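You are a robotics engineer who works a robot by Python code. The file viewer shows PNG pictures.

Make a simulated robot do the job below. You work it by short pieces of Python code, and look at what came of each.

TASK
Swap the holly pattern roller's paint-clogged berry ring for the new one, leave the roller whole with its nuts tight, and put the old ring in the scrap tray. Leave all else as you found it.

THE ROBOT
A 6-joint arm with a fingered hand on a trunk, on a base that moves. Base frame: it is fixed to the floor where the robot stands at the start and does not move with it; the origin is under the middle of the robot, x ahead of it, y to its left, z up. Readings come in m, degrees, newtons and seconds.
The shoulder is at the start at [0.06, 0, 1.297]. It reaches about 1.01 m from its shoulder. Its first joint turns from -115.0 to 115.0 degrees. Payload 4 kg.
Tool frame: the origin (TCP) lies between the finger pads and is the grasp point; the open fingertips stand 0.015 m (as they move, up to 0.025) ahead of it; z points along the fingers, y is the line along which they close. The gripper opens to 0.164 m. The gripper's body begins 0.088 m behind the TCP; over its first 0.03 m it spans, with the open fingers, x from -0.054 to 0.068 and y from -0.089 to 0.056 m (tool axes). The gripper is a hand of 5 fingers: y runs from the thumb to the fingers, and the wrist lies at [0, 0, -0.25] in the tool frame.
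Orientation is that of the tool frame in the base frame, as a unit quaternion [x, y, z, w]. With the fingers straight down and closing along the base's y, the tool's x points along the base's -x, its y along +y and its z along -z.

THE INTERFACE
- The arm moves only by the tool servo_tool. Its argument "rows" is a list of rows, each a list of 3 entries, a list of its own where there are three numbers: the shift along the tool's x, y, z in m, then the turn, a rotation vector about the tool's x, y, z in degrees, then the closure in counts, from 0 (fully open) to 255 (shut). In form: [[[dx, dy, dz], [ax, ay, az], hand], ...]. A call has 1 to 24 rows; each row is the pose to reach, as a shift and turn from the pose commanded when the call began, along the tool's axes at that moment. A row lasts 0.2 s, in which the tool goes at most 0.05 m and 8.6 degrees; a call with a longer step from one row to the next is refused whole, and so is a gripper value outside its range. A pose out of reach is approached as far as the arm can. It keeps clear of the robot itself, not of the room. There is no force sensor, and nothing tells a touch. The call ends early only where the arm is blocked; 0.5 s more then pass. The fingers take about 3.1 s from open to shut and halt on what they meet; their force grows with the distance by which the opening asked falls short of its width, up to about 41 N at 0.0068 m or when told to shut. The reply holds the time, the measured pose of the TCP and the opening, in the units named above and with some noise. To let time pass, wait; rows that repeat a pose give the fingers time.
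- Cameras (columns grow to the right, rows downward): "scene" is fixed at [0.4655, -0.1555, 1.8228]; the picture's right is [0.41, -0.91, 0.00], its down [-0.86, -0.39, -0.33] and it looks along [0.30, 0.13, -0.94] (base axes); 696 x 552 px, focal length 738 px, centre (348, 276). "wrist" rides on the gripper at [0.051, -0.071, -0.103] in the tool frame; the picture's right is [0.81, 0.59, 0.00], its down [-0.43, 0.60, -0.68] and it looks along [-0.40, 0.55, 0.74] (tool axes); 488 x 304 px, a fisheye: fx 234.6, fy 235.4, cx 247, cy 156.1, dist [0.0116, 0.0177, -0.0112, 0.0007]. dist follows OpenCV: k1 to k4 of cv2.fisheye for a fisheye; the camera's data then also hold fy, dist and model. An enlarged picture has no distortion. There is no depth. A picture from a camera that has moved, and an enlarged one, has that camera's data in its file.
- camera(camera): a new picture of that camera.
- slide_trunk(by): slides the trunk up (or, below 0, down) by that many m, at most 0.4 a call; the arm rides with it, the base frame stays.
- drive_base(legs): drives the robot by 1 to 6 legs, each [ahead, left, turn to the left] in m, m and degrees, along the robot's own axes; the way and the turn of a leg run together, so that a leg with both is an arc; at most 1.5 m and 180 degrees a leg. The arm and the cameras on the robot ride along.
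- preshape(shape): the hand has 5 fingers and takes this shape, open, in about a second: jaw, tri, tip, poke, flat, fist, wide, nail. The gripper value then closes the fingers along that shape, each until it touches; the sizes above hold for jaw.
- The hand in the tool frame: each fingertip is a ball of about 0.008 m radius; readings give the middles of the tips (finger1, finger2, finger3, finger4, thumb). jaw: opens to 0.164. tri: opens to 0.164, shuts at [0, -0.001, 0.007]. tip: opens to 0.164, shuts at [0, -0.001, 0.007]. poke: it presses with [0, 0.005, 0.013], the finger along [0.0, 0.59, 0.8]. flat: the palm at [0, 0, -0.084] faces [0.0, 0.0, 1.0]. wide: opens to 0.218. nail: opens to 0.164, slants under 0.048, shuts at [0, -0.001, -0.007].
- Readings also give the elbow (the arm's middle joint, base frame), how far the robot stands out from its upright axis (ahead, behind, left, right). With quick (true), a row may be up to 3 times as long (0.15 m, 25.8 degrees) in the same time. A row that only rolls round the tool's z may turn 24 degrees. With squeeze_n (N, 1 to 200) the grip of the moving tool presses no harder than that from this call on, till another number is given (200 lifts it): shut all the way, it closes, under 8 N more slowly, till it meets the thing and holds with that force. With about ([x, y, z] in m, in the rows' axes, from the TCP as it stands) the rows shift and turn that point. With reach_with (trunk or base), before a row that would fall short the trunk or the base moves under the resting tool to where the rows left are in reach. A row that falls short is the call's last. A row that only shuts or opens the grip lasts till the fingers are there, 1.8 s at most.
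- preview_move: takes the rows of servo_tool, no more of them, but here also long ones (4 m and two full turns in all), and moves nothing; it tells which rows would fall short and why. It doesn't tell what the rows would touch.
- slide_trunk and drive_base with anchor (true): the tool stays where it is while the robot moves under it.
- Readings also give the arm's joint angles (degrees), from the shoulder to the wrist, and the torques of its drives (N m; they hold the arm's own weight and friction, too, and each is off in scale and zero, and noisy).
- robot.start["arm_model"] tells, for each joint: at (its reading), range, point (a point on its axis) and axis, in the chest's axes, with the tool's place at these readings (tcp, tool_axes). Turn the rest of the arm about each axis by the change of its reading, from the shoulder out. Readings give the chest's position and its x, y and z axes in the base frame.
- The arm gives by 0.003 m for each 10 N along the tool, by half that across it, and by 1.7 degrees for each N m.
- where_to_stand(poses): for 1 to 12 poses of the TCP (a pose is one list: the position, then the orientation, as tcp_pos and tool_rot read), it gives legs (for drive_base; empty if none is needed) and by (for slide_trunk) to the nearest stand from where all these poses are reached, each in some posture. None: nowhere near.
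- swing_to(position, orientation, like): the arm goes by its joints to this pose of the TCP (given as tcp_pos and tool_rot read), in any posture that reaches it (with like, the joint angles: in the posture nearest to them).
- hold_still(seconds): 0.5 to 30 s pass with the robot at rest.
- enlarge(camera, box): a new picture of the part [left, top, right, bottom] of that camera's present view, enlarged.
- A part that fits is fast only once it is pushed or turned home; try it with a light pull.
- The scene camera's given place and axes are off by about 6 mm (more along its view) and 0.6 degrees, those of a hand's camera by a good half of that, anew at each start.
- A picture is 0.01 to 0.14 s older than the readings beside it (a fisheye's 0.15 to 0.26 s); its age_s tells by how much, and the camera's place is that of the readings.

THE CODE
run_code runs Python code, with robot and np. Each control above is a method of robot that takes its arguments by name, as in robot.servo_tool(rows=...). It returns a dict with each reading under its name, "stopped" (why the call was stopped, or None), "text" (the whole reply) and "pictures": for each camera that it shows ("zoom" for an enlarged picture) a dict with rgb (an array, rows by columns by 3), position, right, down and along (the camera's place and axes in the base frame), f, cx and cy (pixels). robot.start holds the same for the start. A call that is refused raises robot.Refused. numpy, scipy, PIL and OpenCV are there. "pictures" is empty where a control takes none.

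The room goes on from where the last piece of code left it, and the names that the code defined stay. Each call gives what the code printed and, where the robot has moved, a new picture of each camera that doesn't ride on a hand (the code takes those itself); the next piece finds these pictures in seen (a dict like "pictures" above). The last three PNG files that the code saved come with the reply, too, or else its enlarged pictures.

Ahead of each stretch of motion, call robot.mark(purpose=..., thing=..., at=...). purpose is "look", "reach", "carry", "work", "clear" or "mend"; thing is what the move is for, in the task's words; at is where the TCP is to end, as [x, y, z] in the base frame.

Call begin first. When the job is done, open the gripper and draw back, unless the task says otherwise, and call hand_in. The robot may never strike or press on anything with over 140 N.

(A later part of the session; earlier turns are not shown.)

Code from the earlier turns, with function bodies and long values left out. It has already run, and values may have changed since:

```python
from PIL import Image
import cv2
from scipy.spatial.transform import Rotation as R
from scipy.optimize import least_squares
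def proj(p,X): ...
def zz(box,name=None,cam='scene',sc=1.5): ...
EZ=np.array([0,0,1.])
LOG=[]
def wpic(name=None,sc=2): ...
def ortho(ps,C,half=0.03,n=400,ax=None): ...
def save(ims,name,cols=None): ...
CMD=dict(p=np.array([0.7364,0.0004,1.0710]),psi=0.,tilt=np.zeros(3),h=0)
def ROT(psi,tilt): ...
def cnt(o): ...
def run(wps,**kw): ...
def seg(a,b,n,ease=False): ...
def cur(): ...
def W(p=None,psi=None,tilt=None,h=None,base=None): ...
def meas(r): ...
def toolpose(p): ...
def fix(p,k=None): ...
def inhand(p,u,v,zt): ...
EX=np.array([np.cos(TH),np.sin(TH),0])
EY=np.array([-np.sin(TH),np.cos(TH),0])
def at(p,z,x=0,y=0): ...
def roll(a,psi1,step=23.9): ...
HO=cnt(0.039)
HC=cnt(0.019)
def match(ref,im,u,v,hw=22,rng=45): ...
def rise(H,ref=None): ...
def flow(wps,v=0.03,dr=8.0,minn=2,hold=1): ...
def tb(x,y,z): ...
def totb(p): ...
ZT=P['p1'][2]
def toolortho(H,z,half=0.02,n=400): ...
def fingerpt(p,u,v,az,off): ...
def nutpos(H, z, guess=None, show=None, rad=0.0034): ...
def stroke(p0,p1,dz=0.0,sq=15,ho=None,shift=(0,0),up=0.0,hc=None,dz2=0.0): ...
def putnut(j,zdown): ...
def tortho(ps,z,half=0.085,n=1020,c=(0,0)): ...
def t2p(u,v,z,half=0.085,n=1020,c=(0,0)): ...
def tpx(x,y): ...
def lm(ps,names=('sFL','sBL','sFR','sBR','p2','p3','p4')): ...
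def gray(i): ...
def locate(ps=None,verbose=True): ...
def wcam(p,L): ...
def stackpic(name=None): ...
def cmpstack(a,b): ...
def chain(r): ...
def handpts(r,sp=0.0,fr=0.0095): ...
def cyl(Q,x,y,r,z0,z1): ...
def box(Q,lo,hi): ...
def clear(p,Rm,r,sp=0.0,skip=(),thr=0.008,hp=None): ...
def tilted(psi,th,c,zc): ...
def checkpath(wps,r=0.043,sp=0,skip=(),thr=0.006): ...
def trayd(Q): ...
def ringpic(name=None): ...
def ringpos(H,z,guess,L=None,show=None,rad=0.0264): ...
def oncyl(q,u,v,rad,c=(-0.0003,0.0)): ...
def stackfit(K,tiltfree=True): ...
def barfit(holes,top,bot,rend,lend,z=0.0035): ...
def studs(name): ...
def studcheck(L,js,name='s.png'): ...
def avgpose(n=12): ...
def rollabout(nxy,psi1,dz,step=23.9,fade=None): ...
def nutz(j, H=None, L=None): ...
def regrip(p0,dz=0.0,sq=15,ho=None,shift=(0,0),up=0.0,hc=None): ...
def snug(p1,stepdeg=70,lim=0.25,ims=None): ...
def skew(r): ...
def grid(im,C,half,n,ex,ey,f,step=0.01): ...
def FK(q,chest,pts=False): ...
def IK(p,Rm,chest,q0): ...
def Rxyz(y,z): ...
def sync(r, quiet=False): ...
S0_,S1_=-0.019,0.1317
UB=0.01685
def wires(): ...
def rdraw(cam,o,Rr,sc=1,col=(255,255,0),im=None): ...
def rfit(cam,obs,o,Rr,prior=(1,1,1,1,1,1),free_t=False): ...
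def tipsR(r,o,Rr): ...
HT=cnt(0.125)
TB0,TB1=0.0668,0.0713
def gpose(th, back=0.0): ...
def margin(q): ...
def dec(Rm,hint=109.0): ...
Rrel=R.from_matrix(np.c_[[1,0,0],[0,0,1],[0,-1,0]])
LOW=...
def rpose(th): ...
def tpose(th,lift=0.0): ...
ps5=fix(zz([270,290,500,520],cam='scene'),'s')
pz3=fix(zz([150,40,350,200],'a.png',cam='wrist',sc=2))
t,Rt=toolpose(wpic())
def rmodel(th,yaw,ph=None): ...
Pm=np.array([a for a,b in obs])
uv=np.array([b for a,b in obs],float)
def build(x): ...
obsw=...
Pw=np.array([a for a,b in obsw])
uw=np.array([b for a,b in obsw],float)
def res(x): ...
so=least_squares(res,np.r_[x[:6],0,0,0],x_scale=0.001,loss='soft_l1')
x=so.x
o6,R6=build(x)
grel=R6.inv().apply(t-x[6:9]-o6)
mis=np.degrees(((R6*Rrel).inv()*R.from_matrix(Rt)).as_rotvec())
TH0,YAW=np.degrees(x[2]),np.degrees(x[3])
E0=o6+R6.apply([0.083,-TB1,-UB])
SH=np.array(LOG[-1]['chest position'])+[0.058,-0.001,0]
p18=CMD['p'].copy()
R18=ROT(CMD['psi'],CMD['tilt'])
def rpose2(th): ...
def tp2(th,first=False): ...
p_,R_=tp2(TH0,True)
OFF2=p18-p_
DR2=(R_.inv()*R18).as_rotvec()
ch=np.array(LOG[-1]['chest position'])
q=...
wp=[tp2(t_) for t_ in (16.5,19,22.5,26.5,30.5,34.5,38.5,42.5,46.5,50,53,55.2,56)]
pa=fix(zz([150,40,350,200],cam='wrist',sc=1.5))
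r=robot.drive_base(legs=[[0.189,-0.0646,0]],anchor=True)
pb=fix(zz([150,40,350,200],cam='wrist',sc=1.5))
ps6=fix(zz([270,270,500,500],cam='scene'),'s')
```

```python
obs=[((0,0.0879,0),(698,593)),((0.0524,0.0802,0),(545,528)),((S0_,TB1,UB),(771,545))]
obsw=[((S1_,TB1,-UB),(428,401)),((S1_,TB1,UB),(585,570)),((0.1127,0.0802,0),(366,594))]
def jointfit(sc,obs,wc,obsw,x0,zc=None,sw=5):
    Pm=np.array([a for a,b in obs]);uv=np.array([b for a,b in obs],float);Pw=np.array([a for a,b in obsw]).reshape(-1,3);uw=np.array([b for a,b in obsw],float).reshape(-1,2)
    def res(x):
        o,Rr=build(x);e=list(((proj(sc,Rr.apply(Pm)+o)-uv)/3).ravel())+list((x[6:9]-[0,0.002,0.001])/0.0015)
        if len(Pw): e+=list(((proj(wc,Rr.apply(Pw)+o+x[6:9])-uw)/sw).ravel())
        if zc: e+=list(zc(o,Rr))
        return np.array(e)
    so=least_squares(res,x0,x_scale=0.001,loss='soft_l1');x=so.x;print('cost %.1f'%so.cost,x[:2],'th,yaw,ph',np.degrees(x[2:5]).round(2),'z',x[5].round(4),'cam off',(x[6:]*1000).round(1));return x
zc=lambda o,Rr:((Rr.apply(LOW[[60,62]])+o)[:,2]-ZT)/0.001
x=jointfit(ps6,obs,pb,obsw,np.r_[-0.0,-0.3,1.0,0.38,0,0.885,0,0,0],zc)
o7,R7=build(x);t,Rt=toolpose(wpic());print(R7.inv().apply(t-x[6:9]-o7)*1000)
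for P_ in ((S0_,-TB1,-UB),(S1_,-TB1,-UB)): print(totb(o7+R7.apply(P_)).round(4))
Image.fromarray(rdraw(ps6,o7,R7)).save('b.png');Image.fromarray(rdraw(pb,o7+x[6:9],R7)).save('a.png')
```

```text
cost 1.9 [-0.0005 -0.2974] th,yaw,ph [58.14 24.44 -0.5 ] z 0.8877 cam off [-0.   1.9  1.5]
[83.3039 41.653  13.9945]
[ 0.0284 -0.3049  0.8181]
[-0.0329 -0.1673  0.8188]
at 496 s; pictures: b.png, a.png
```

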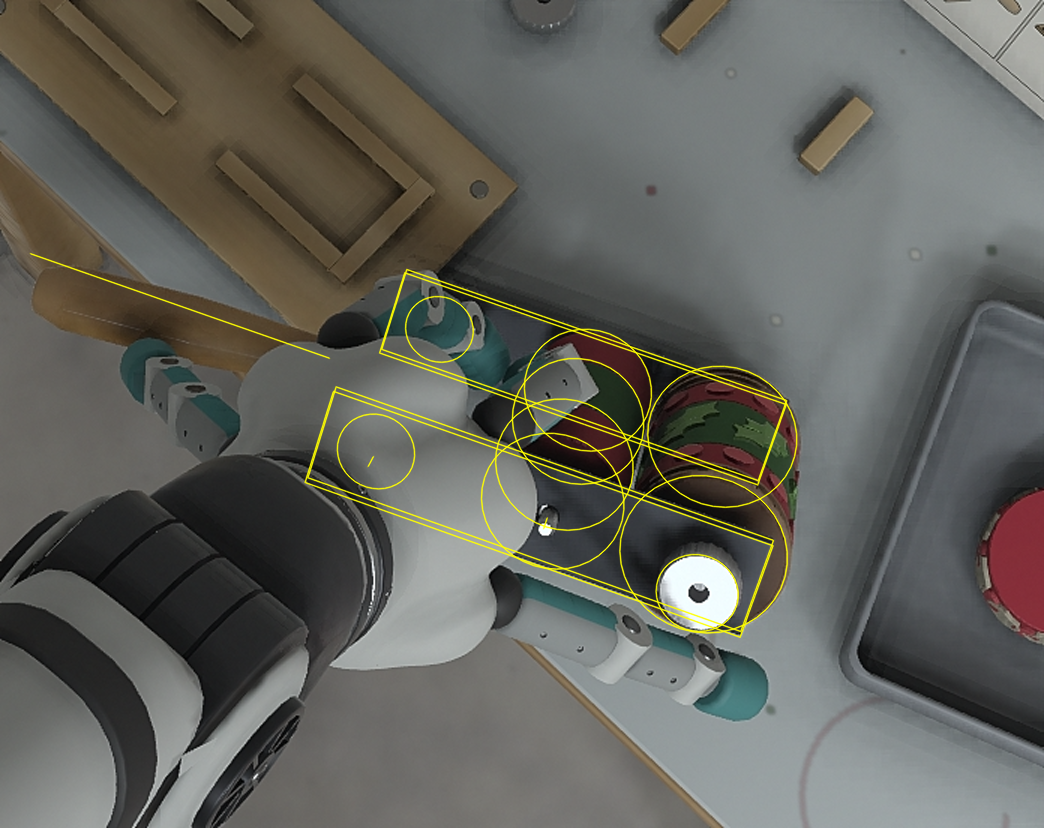

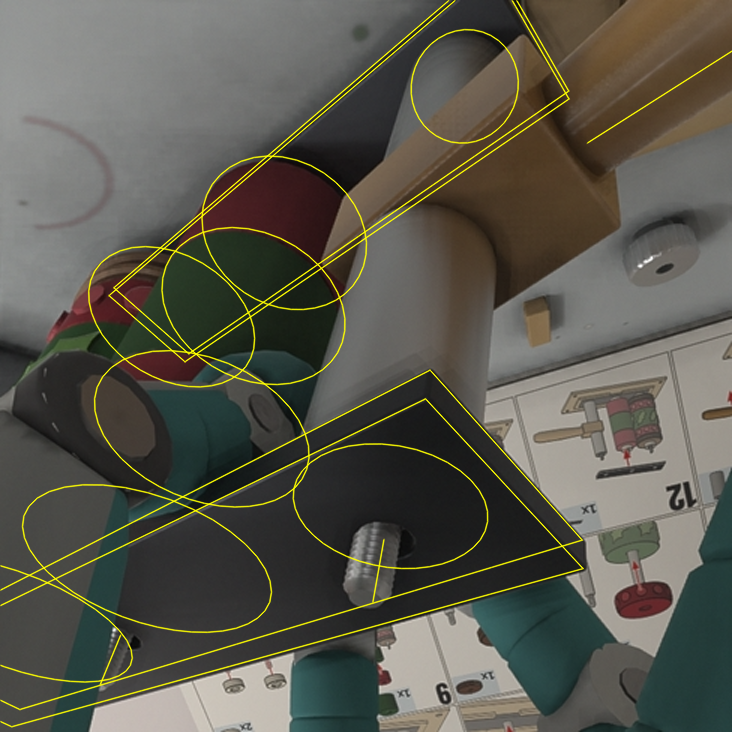

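```python
YAW=24.4;E0=o7+R7.apply([0.083,-TB1,-UB]);SH=np.array(LOG[-1]['chest position'])+[0.058,-0.001,0]
p58=CMD['p'].copy();R58=ROT(CMD['psi'],CMD['tilt'])
def tp3(th,first=False):
    o,Rr=rpose2(th);k=np.clip((th-58.1)/14,0,1);k2=np.clip((th-68)/22,0,1)
    g=np.array([0.0833+0.003*k2,0.0417+0.013*k2,0.014*(1-k2)+0.001*k2]);p=o+Rr.apply(g)
    d=p-SH;d[2]=0;d/=np.linalg.norm(d);pt=np.radians(th);z=d*np.cos(pt)-EZ*np.sin(pt)
    xx=Rr.apply([1,0,0]);xx-=z*(xx@z);xx/=np.linalg.norm(xx);Rm=R.from_matrix(np.c_[xx,np.cross(z,xx),z])
    if first: return p,Rm
    p=p+OFF3;Rm=Rm*R.from_rotvec(DR3*(1-k))
    ps_,tl_=dec(Rm,90);return W(p,psi=ps_,tilt=tl_)
p_,R_=tp3(58.1,True);OFF3=p58-p_;DR3=(R_.inv()*R58).as_rotvec();print(OFF3*1000,np.degrees(DR3))
wp=[tp3(t_) for t_ in (59,61,64,67.5,71,74,77,80,82.5,85,87,88.6,89.6,90)]
ch=np.array(LOG[-1]['chest position']);q=np.array(LOG[-1]['joint angles'])
for k in wp[::3]+wp[-1:]:
    q,cst=IK(k[0],ROT(k[1],k[2]),ch,q);print(totb(k[0]),round(k[1]),q,cst)
r=run(wp+[wp[-1]]);meas(r);print(r['fingertips'],r['joint angles'])
pz4=fix(zz([150,40,350,200],'a.png',cam='wrist',sc=2));wpic('w.png')
ps6=fix(zz([270,240,500,470],cam='scene'),'s');Image.fromarray(rdraw(ps6,*rpose2(90))).save('b.png')
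```

```text
[ 4.4959 -0.0711 -0.9817] [-1.9648 -0.754   5.0479]
[-0.0379 -0.2232  0.9302] 93 [ 17.5   8.    0.  134.   -3.7   5.1 -11.5] 0.0
[-0.0224 -0.2162  0.9336] 88 [ 16.9  12.1   0.  124.   -0.4  20.8 -18.6] 0.0
[-0.011  -0.2097  0.9384] 85 [ 16.2  17.3   0.  113.3  -0.2  36.4 -20.9] 0.0
[-0.0008 -0.2038  0.9418] 85 [ 15.7  22.7   0.  104.   -0.1  48.4 -20.8] 0.0
[ 0.0055 -0.2003  0.9433] 85 [ 15.4  26.2   0.   98.3  -0.1  55.2 -20.6] 0.0
[ 0.0061 -0.2     0.9434] 85 [ 15.3  26.5   0.   97.8  -0.1  55.8 -20.6] 0.0
t 499.2 cmd [ 0.694  -0.1095  0.9434] 84.7 dp mm [-3.5  2.1  1.5] drot [-0.47 -0.35 -0.  ] open 0.0145 j7 -20.5 tq [-0.28, -20.19, -0.13, -7.87, -0.12, -0.07, 0.04]
[[0.1136, -0.0355, -0.0112], [0.0092, 0.0127, 0.0062], [-0.0088, 0.0116, 0.0058], [-0.1128, -0.0368, -0.0119], [-0.0004, -0.0144, 0.0069]] [15.0, 25.0, 0.0, 99.4, -0.2, 55.0, -20.5]
at 499 s; pictures: scene, a.png, w.png, b.png
```

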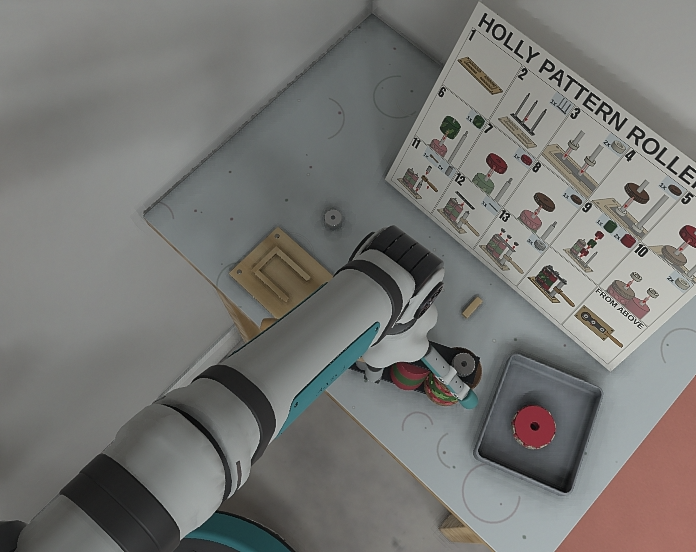

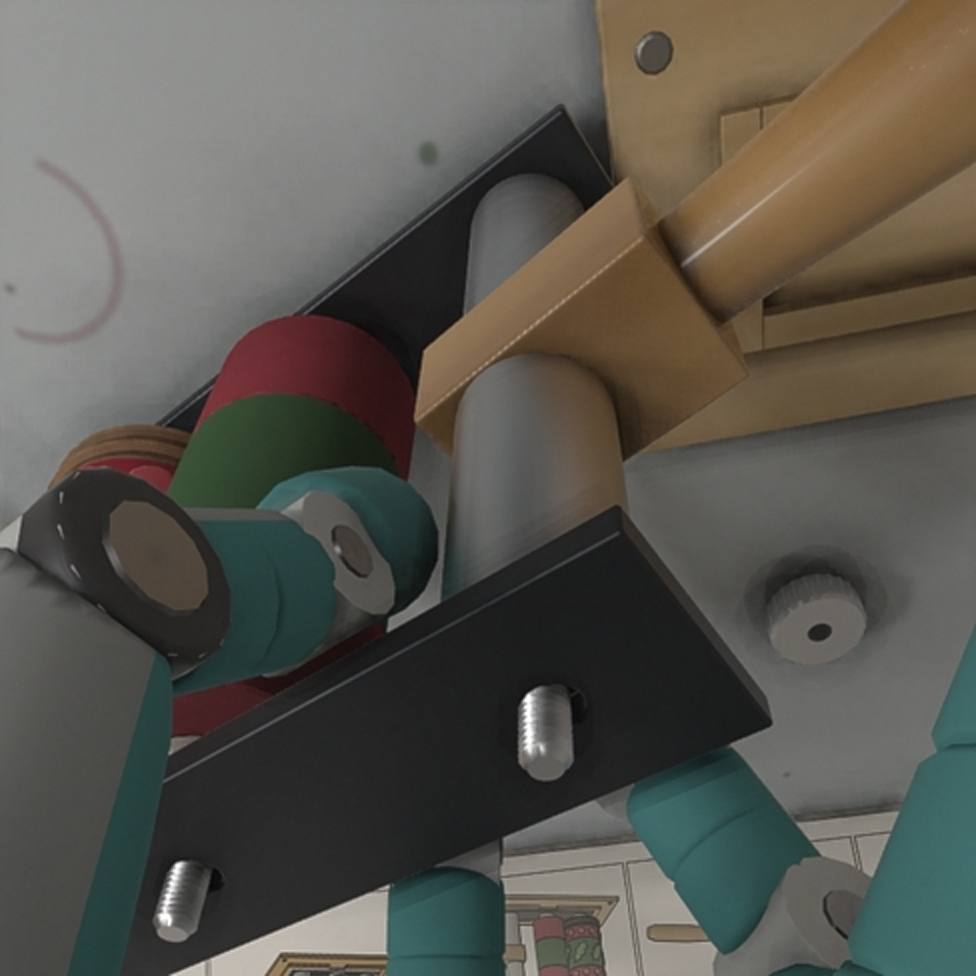

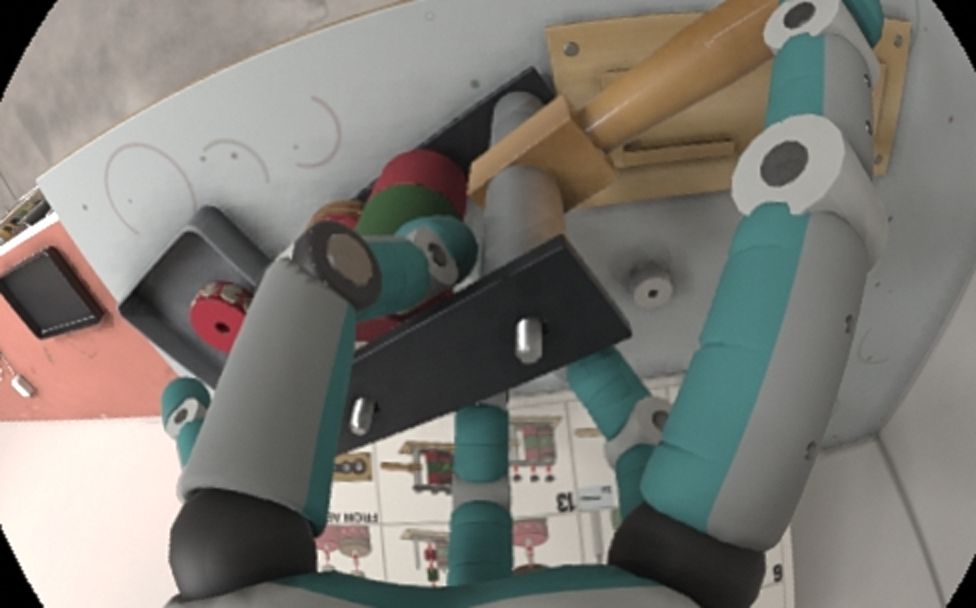

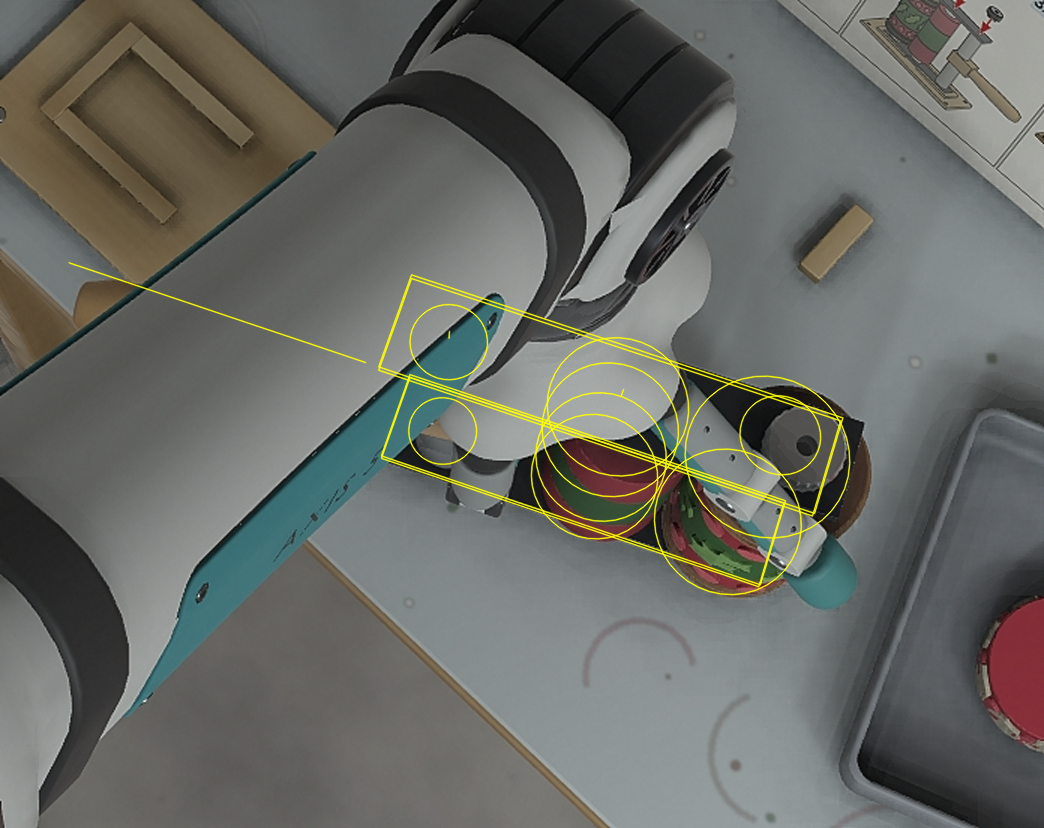

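```python
obs=[((0,0.0879,0),(806,446)),((S0_,TB1,UB),(864,423))]
obsw=[((S1_,TB1,-UB),(618,531)),((S1_,TB1,UB),(772,724)),((0.1127,0.0802,0),(546,764)),((0.0524,0.0802,0),(174,930)),((S1_,-TB0,-UB),(561,108))]
x=jointfit(ps6,obs,pz4,obsw,np.r_[0.036,-0.28,1.57,0.42,0,0.89,0,0,0],None)
o8,R8=build(x);t,Rt=toolpose(wpic());print('tcp in roller',R8.inv().apply(t-x[6:9]-o8)*1000)
for P_ in ((S0_,-TB1,-UB),(S0_,-TB1,UB),(S1_,-TB1,-UB),(S1_,-TB1,UB)): print(totb(o8+R8.apply(P_)).round(4))
print((R8.inv().apply(np.array(LOG[-1]['fingertips'])@Rt.T+t-x[6:9]-o8)*1000).round(0))
Image.fromarray(rdraw(pz4,o8+x[6:9],R8)).save('a.png')
```

```text
cost 1.7 [ 0.0382 -0.2853] th,yaw,ph [ 92.24 -59.96  85.12] z 0.8903 cam off [-0.1  1.3  1. ]
tcp in roller [92.9579 49.3292  3.7548]
[ 0.0296 -0.3072  0.8184]
[ 0.0601 -0.2929  0.8183]
[-0.0344 -0.1709  0.8243]
[-0.0039 -0.1566  0.8241]
[[207.  55. -31.]
 [102.  43.  17.]
 [ 84.  44.  15.]
 [-19.  66. -34.]
 [ 92.  42. -11.]]
at 499 s; pictures: a.png
```

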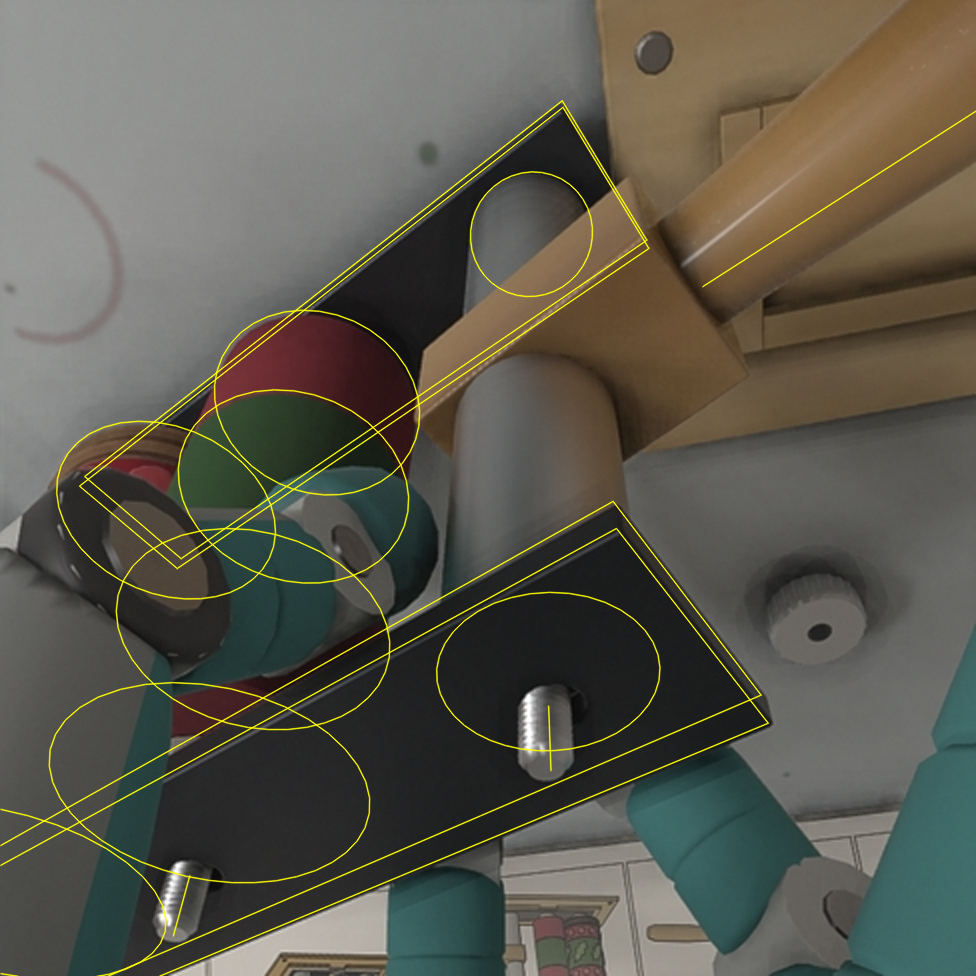

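```python
hR=R8.apply([1,0,0]);uR=R8.apply([0,0,1]);hR[2]=0;uR[2]=0
a=W(CMD['p']-0.004*hR-0.003*uR+[0,0,0.009],h=cnt(0.006))
r=run(seg(cur(),a,3,True)+[a,a],squeeze_n=14);meas(r);print(r['fingertips']);pa=fix(zz([150,40,350,200],cam='wrist',sc=1.5))
a=W(CMD['p']+[0,0,0.012])
r=run(seg(cur(),a,4,True)+[a]);meas(r);print(r['fingertips']);pb=fix(zz([150,40,350,200],cam='wrist',sc=1.5))
save([pa['rgb'],pb['rgb']],'a.png');wpic('w.png')
ps6=fix(zz([270,240,500,470],cam='scene'),'s');Image.fromarray(rdraw(ps6,o8,R8)).save('b.png')
```

```text
t 500.7 cmd [ 0.6915 -0.1138  0.9524] 84.7 dp mm [-3.1  2.2 -0.4] drot [-0.55 -0.43 -0.09] open 0.0144 j7 -21.0 tq [-1.04, -23.55, -0.08, -10.25, -0.04, 0.13, 0.13]
[[0.0979, -0.0309, 0.001], [0.0063, 0.0086, 0.0037], [-0.0075, 0.0086, 0.0038], [-0.0977, -0.0319, 0.0], [0.0003, -0.01, 0.0038]]
t 502.1 cmd [ 0.6915 -0.1138  0.9644] 84.7 dp mm [-3.3  2.5  2.9] drot [-0.32 -0.18 -0.  ] open 0.0094 j7 -21.1 tq [-0.51, -23.08, -0.05, -11.2, -0.12, 0.03, 0.08]
[[0.0902, -0.0278, 0.0043], [0.0031, 0.006, 0.0031], [-0.0051, 0.0079, 0.0042], [-0.0889, -0.0297, 0.0053], [0.0005, -0.007, 0.003]]
at 502 s; pictures: scene, a.png, w.png, b.png
```

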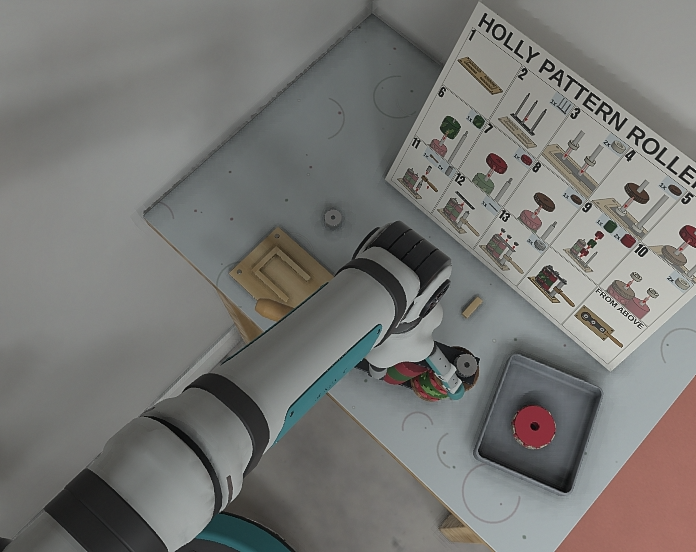

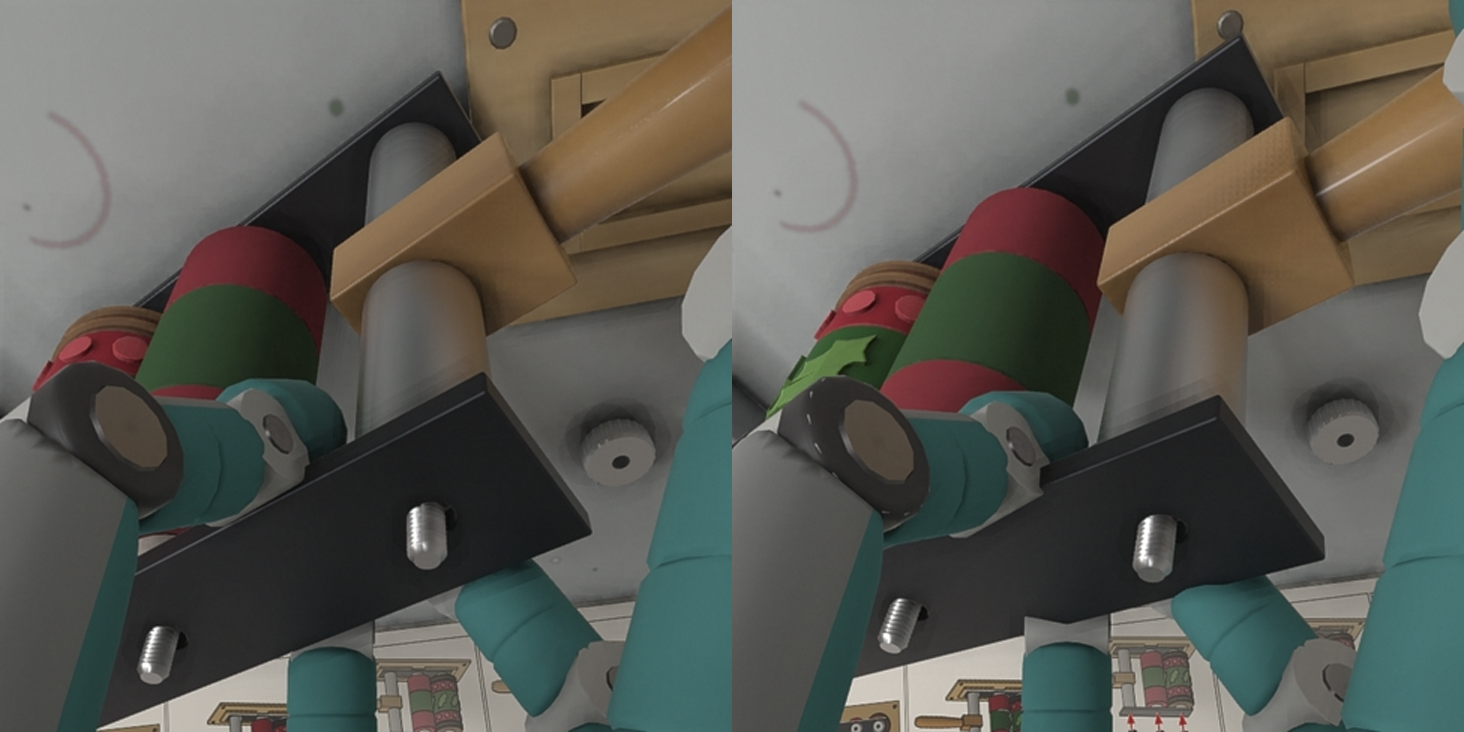

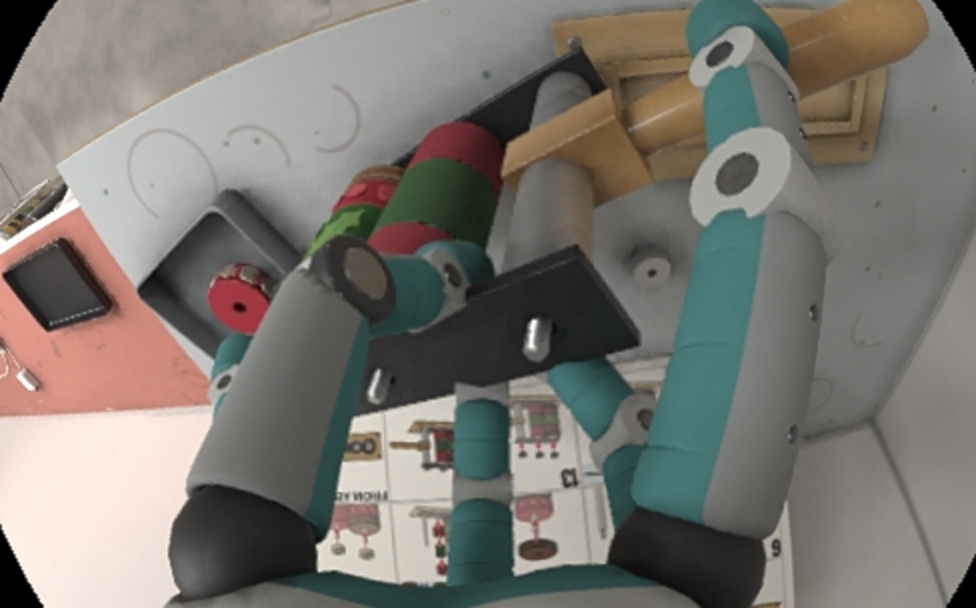

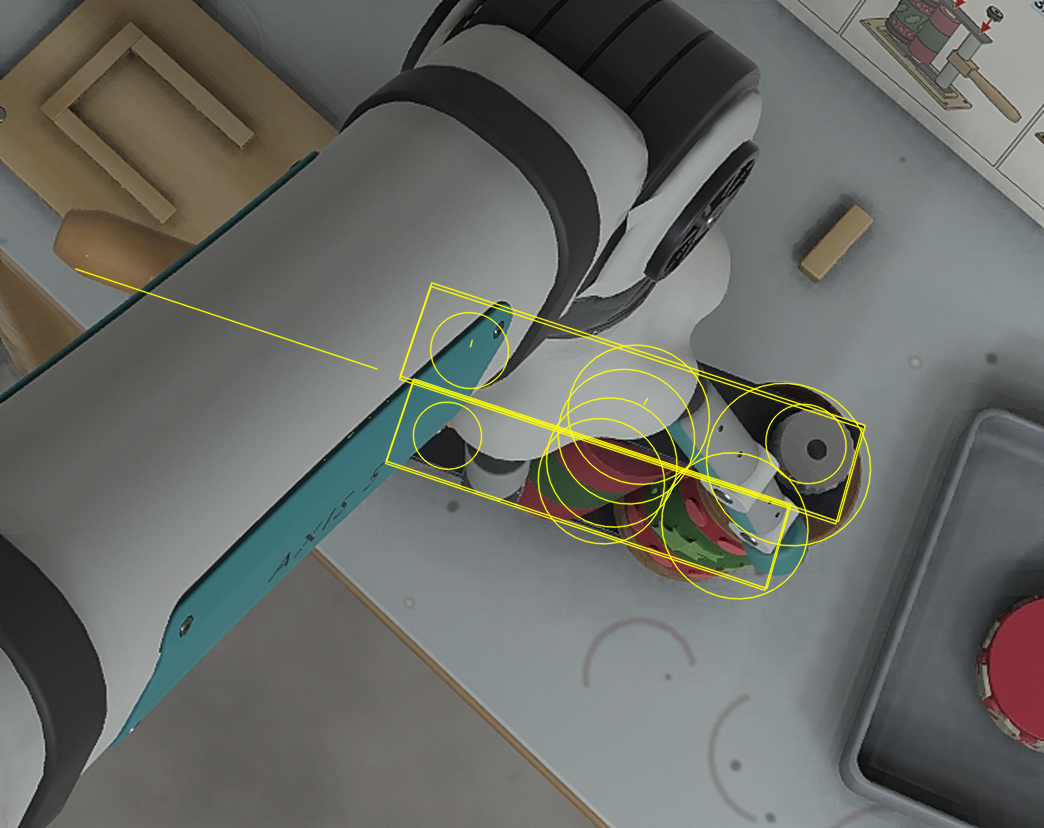

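```python
robot.mark(purpose='mend',thing='roller back into its stand',at=[float(x) for x in tb(0,-0.088,0.96)])
a=W(CMD['p']+[0,0,0.036])
r=run(seg(cur(),a,8,True)+[a,a]);meas(r);print(r['fingertips']);pb=fix(zz([150,20,350,200],'a.png',cam='wrist',sc=2))
wpic('w.png')
ps6=fix(zz([250,220,500,470],'b.png',cam='scene'),'s')
```

```text
t 504.3 cmd [ 0.6915 -0.1138  1.0004] 84.7 dp mm [-4.5  2.9  3.4] drot [-0.47 -0.35 -0.09] open 0.0052 j7 -21.0 tq [-0.15, -18.67, -0.14, -8.46, -0.15, -0.07, 0.02]
[[0.1113, -0.0361, -0.0094], [0.0063, 0.0089, 0.0074], [-0.0071, 0.0094, 0.0077], [-0.1114, -0.0368, -0.0108], [-0.0007, -0.0107, 0.0072]]
at 504 s; pictures: scene, a.png, w.png, b.png
```

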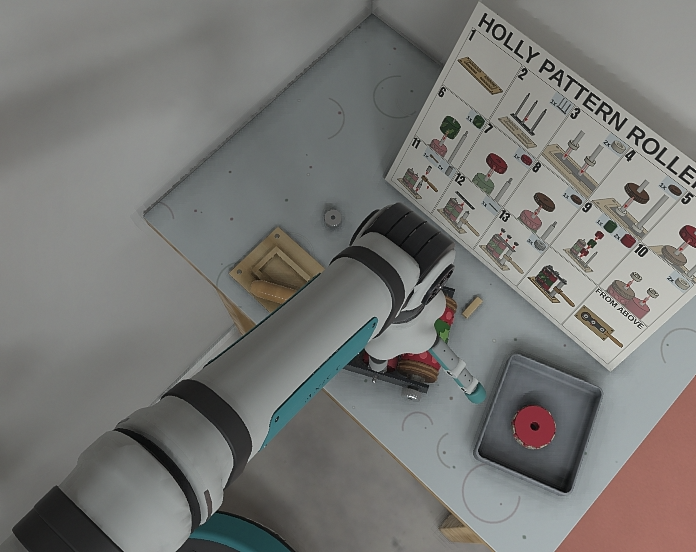

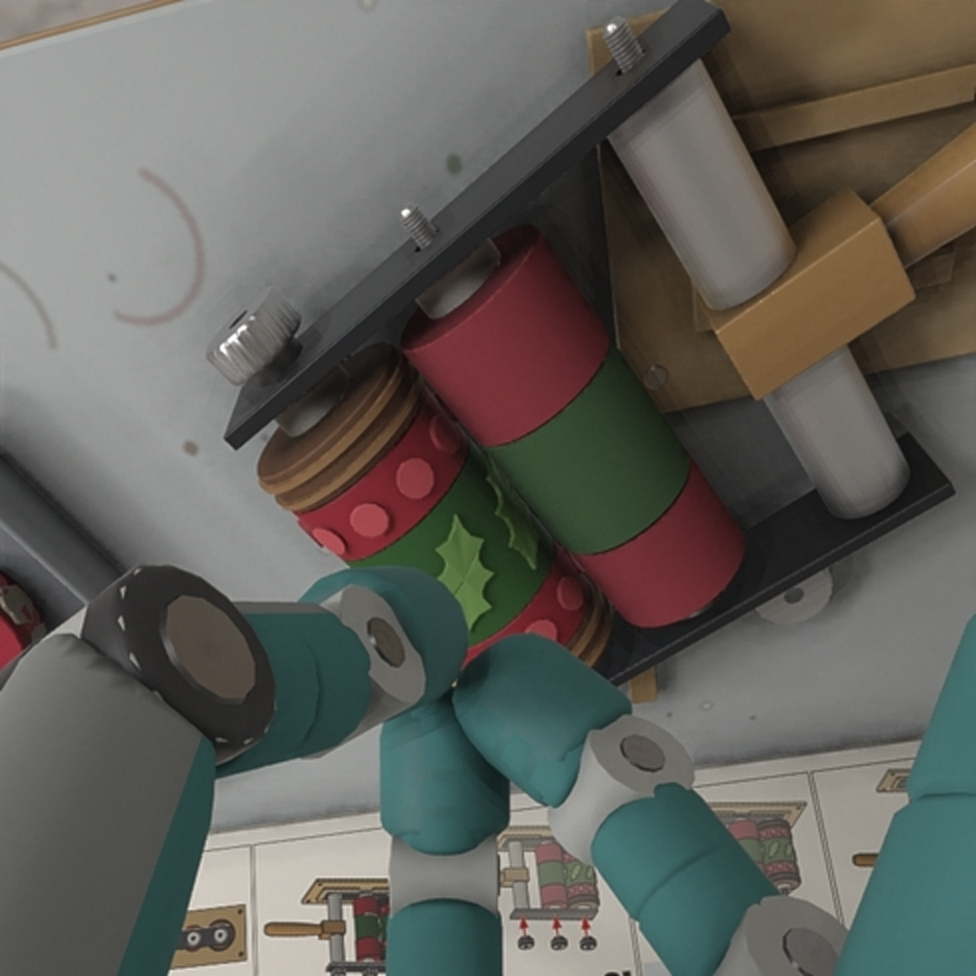

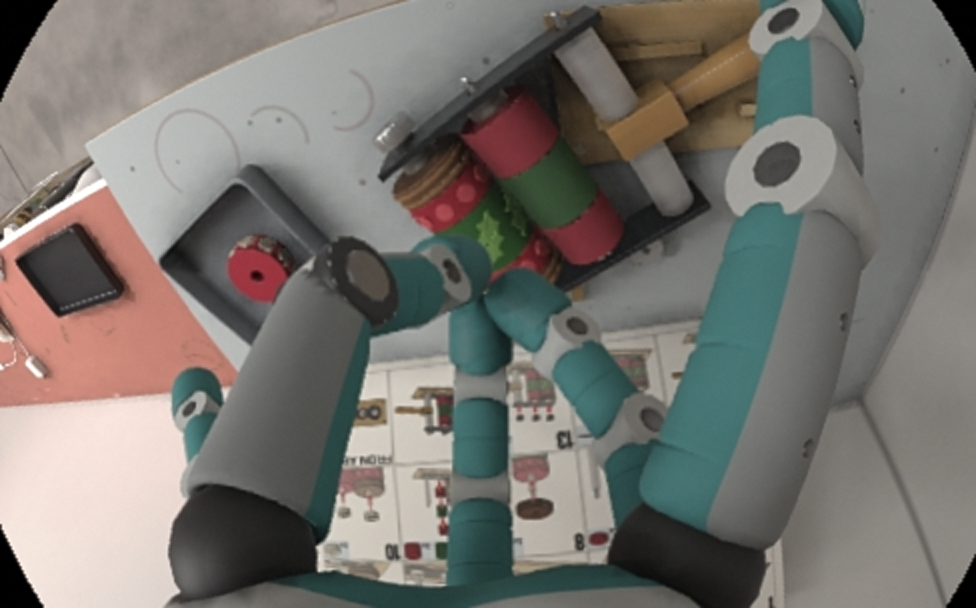

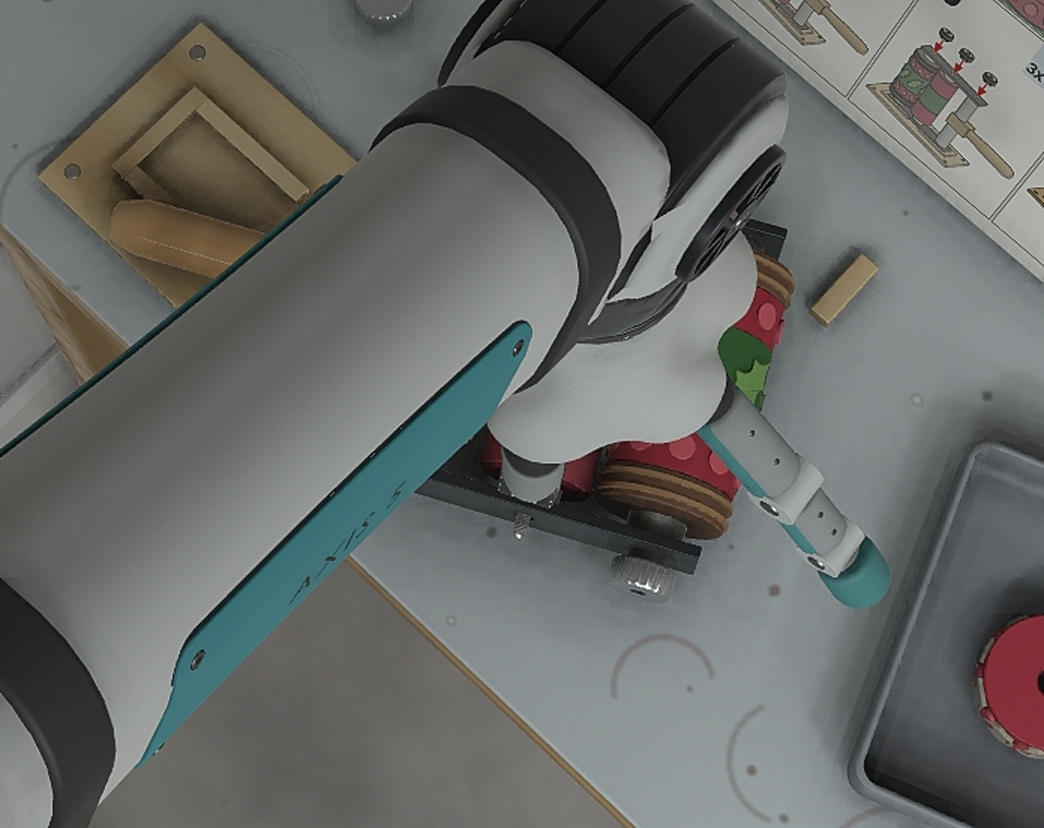

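```python
ps7=fix(zz([250,220,500,470],cam='scene'),'s');pb=fix(zz([150,20,350,200],cam='wrist',sc=2))
obs=[((0,0.0879,0),(641,590)),((0.0524,0.0802,0),(518,536)),((S0_,TB0,UB),(700,550)),((S0_,-TB1,UB),(787,231))]
obsw=[((S0_,TB0,UB),(237,450)),((S0_,TB1,UB),(224,437)),((S1_,TB0,UB),(729,28)),((0.0524,0.0802,0),(411,213)),((0.1127,0.0802,0),(614,26)),((S1_,-TB1,UB),(955,492))]
x=jointfit(ps7,obs,pb,obsw,np.r_[0.07,-0.24,0,0.5,0,0.846,0,0,0],None,sw=3)
o9,R9=build(x);camoff=x[6:9]
for P_ in ((S0_,-TB1,-UB),(S1_,-TB1,-UB),(S0_,TB1,-UB),(0.088,TB1,-UB),(S1_,TB1,-UB),(0.258,0,0)): print(P_,totb(o9+R9.apply(P_)).round(4))
Image.fromarray(rdraw(pb,o9+camoff,R9)).save('a.png')
pw=fix(wpic());pw['position']=pw['position']-camoff
im=ortho(pw,tb(0.05,-0.15,ZT+0.01),0.2,1000)
for Y in np.arange(-0.3,0.01,0.1):
    u=int(500-(Y+0.15)*2500);cv2.line(im,(u,0),(u,1000),(255,255,0),1);cv2.putText(im,'%.1f'%Y,(u+3,20),0,0.5,(255,255,0),1)
for X in np.arange(-0.1,0.21,0.1):
    v=int(500-(X-0.05)*2500);cv2.line(im,(0,v),(1000,v),(255,255,0),1);cv2.putText(im,'%.1f'%X,(3,v-3),0,0.5,(255,255,0),1)
Image.fromarray(im).save('o.png')
```

```text
cost 3.4 [ 0.069  -0.2238] th,yaw,ph [-0.7  26.22  3.11] z 0.8464 cam off [-0.6  2.1  1.1]
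(-0.019, -0.0713, -0.01685) [ 0.1419 -0.21    0.8315]
(0.1317, -0.0713, -0.01685) [ 0.0755 -0.075   0.8233]
(-0.019, 0.0713, -0.01685) [ 0.014  -0.273   0.8297]
(0.088, 0.0713, -0.01685) [-0.0332 -0.1771  0.8239]
(0.1317, 0.0713, -0.01685) [-0.0524 -0.138   0.8215]
(0.258, 0, 0) [-0.0447  0.0074  0.8324]
at 504 s; pictures: a.png, o.png
```

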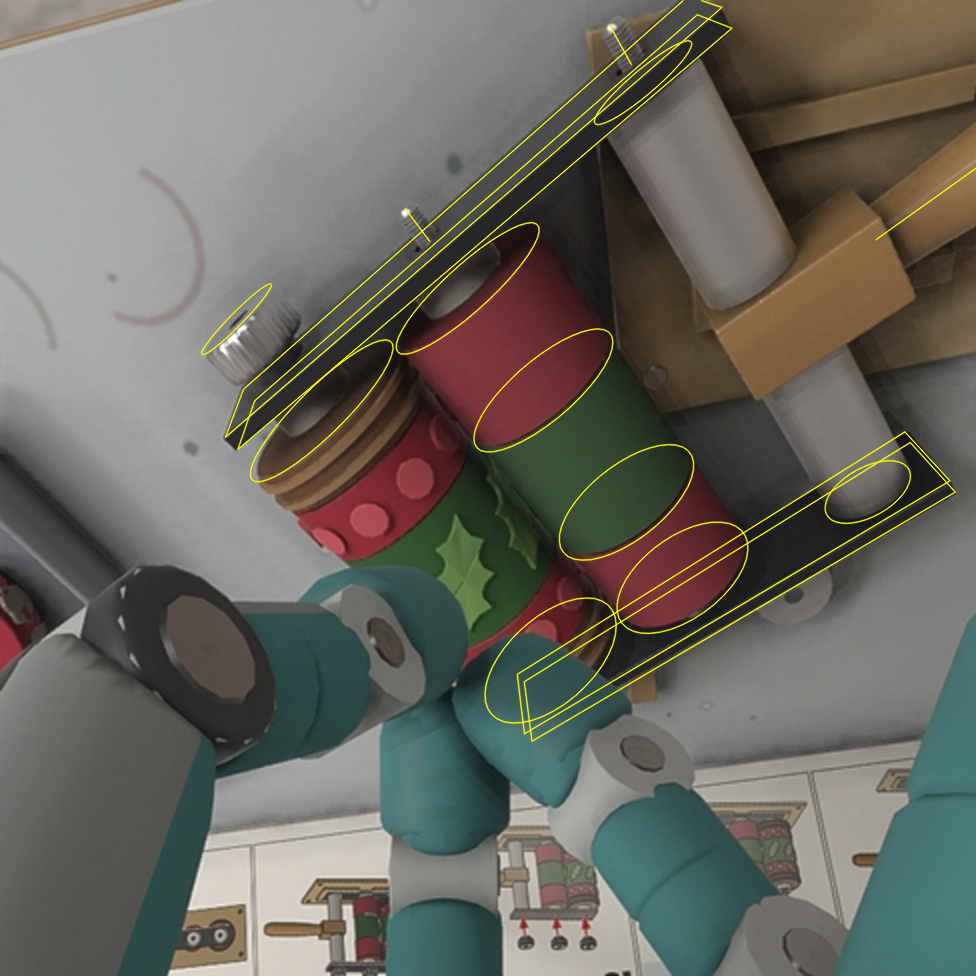

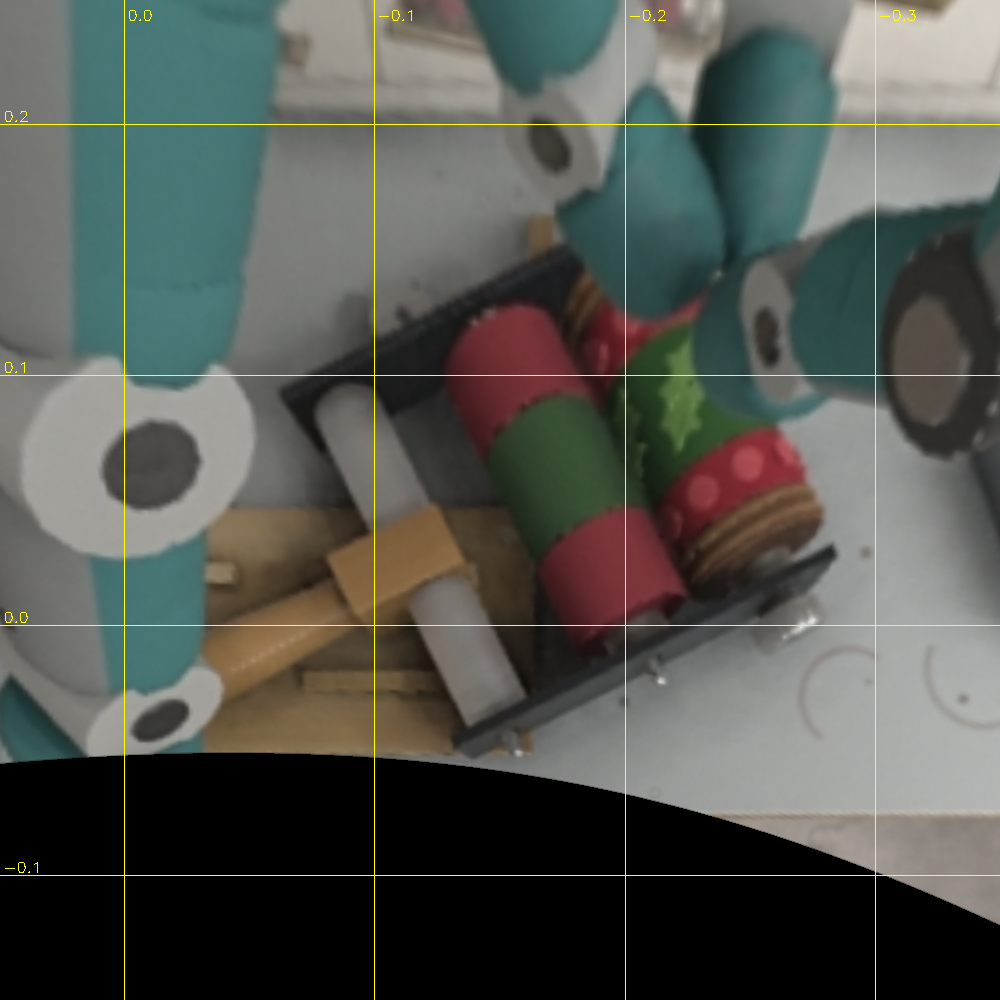

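```python
import inspect
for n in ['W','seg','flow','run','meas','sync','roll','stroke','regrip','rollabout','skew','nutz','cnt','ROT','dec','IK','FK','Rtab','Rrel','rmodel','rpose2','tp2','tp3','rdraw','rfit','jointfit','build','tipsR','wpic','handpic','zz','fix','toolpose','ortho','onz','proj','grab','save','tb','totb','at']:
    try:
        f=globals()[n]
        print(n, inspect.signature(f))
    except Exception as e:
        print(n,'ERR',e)
print(CMD, HO,HC,HT, EX,EY, o9,R9)
r=robot.camera(camera='scene')
print(r['text'])
from PIL import Image
Image.fromarray(r['pictures']['scene']['rgb']).resize((1392,1104),Image.LANCZOS).save('s.png')
```

```text
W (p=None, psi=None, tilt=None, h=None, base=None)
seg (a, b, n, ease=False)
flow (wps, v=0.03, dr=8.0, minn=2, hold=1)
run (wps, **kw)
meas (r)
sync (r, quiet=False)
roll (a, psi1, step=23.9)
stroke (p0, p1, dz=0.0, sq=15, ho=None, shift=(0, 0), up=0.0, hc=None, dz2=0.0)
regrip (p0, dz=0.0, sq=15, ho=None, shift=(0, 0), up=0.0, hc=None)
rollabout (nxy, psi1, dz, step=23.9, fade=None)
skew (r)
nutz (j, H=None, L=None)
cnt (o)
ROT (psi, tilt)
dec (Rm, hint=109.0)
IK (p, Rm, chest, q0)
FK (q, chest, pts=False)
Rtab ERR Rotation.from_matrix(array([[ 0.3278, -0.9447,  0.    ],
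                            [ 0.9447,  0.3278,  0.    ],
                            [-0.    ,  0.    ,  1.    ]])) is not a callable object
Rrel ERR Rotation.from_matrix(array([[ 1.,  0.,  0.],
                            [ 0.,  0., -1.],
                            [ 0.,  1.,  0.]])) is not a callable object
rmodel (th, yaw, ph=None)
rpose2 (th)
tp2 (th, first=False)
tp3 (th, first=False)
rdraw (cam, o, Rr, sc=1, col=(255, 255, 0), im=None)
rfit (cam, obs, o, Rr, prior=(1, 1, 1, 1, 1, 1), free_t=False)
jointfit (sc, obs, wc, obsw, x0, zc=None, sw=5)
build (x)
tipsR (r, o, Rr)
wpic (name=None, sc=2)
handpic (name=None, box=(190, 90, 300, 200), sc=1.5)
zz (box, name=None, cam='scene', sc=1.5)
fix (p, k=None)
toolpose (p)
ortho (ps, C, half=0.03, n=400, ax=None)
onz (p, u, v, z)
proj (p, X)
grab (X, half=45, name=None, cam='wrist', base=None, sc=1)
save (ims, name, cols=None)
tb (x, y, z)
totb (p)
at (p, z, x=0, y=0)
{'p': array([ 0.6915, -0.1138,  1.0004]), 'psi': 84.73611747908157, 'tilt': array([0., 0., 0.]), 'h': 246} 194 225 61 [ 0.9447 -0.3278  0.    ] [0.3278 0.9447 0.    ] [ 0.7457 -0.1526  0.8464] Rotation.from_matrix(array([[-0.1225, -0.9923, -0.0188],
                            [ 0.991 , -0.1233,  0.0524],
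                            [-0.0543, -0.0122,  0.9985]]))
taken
at 504 s; pictures: s.png
```

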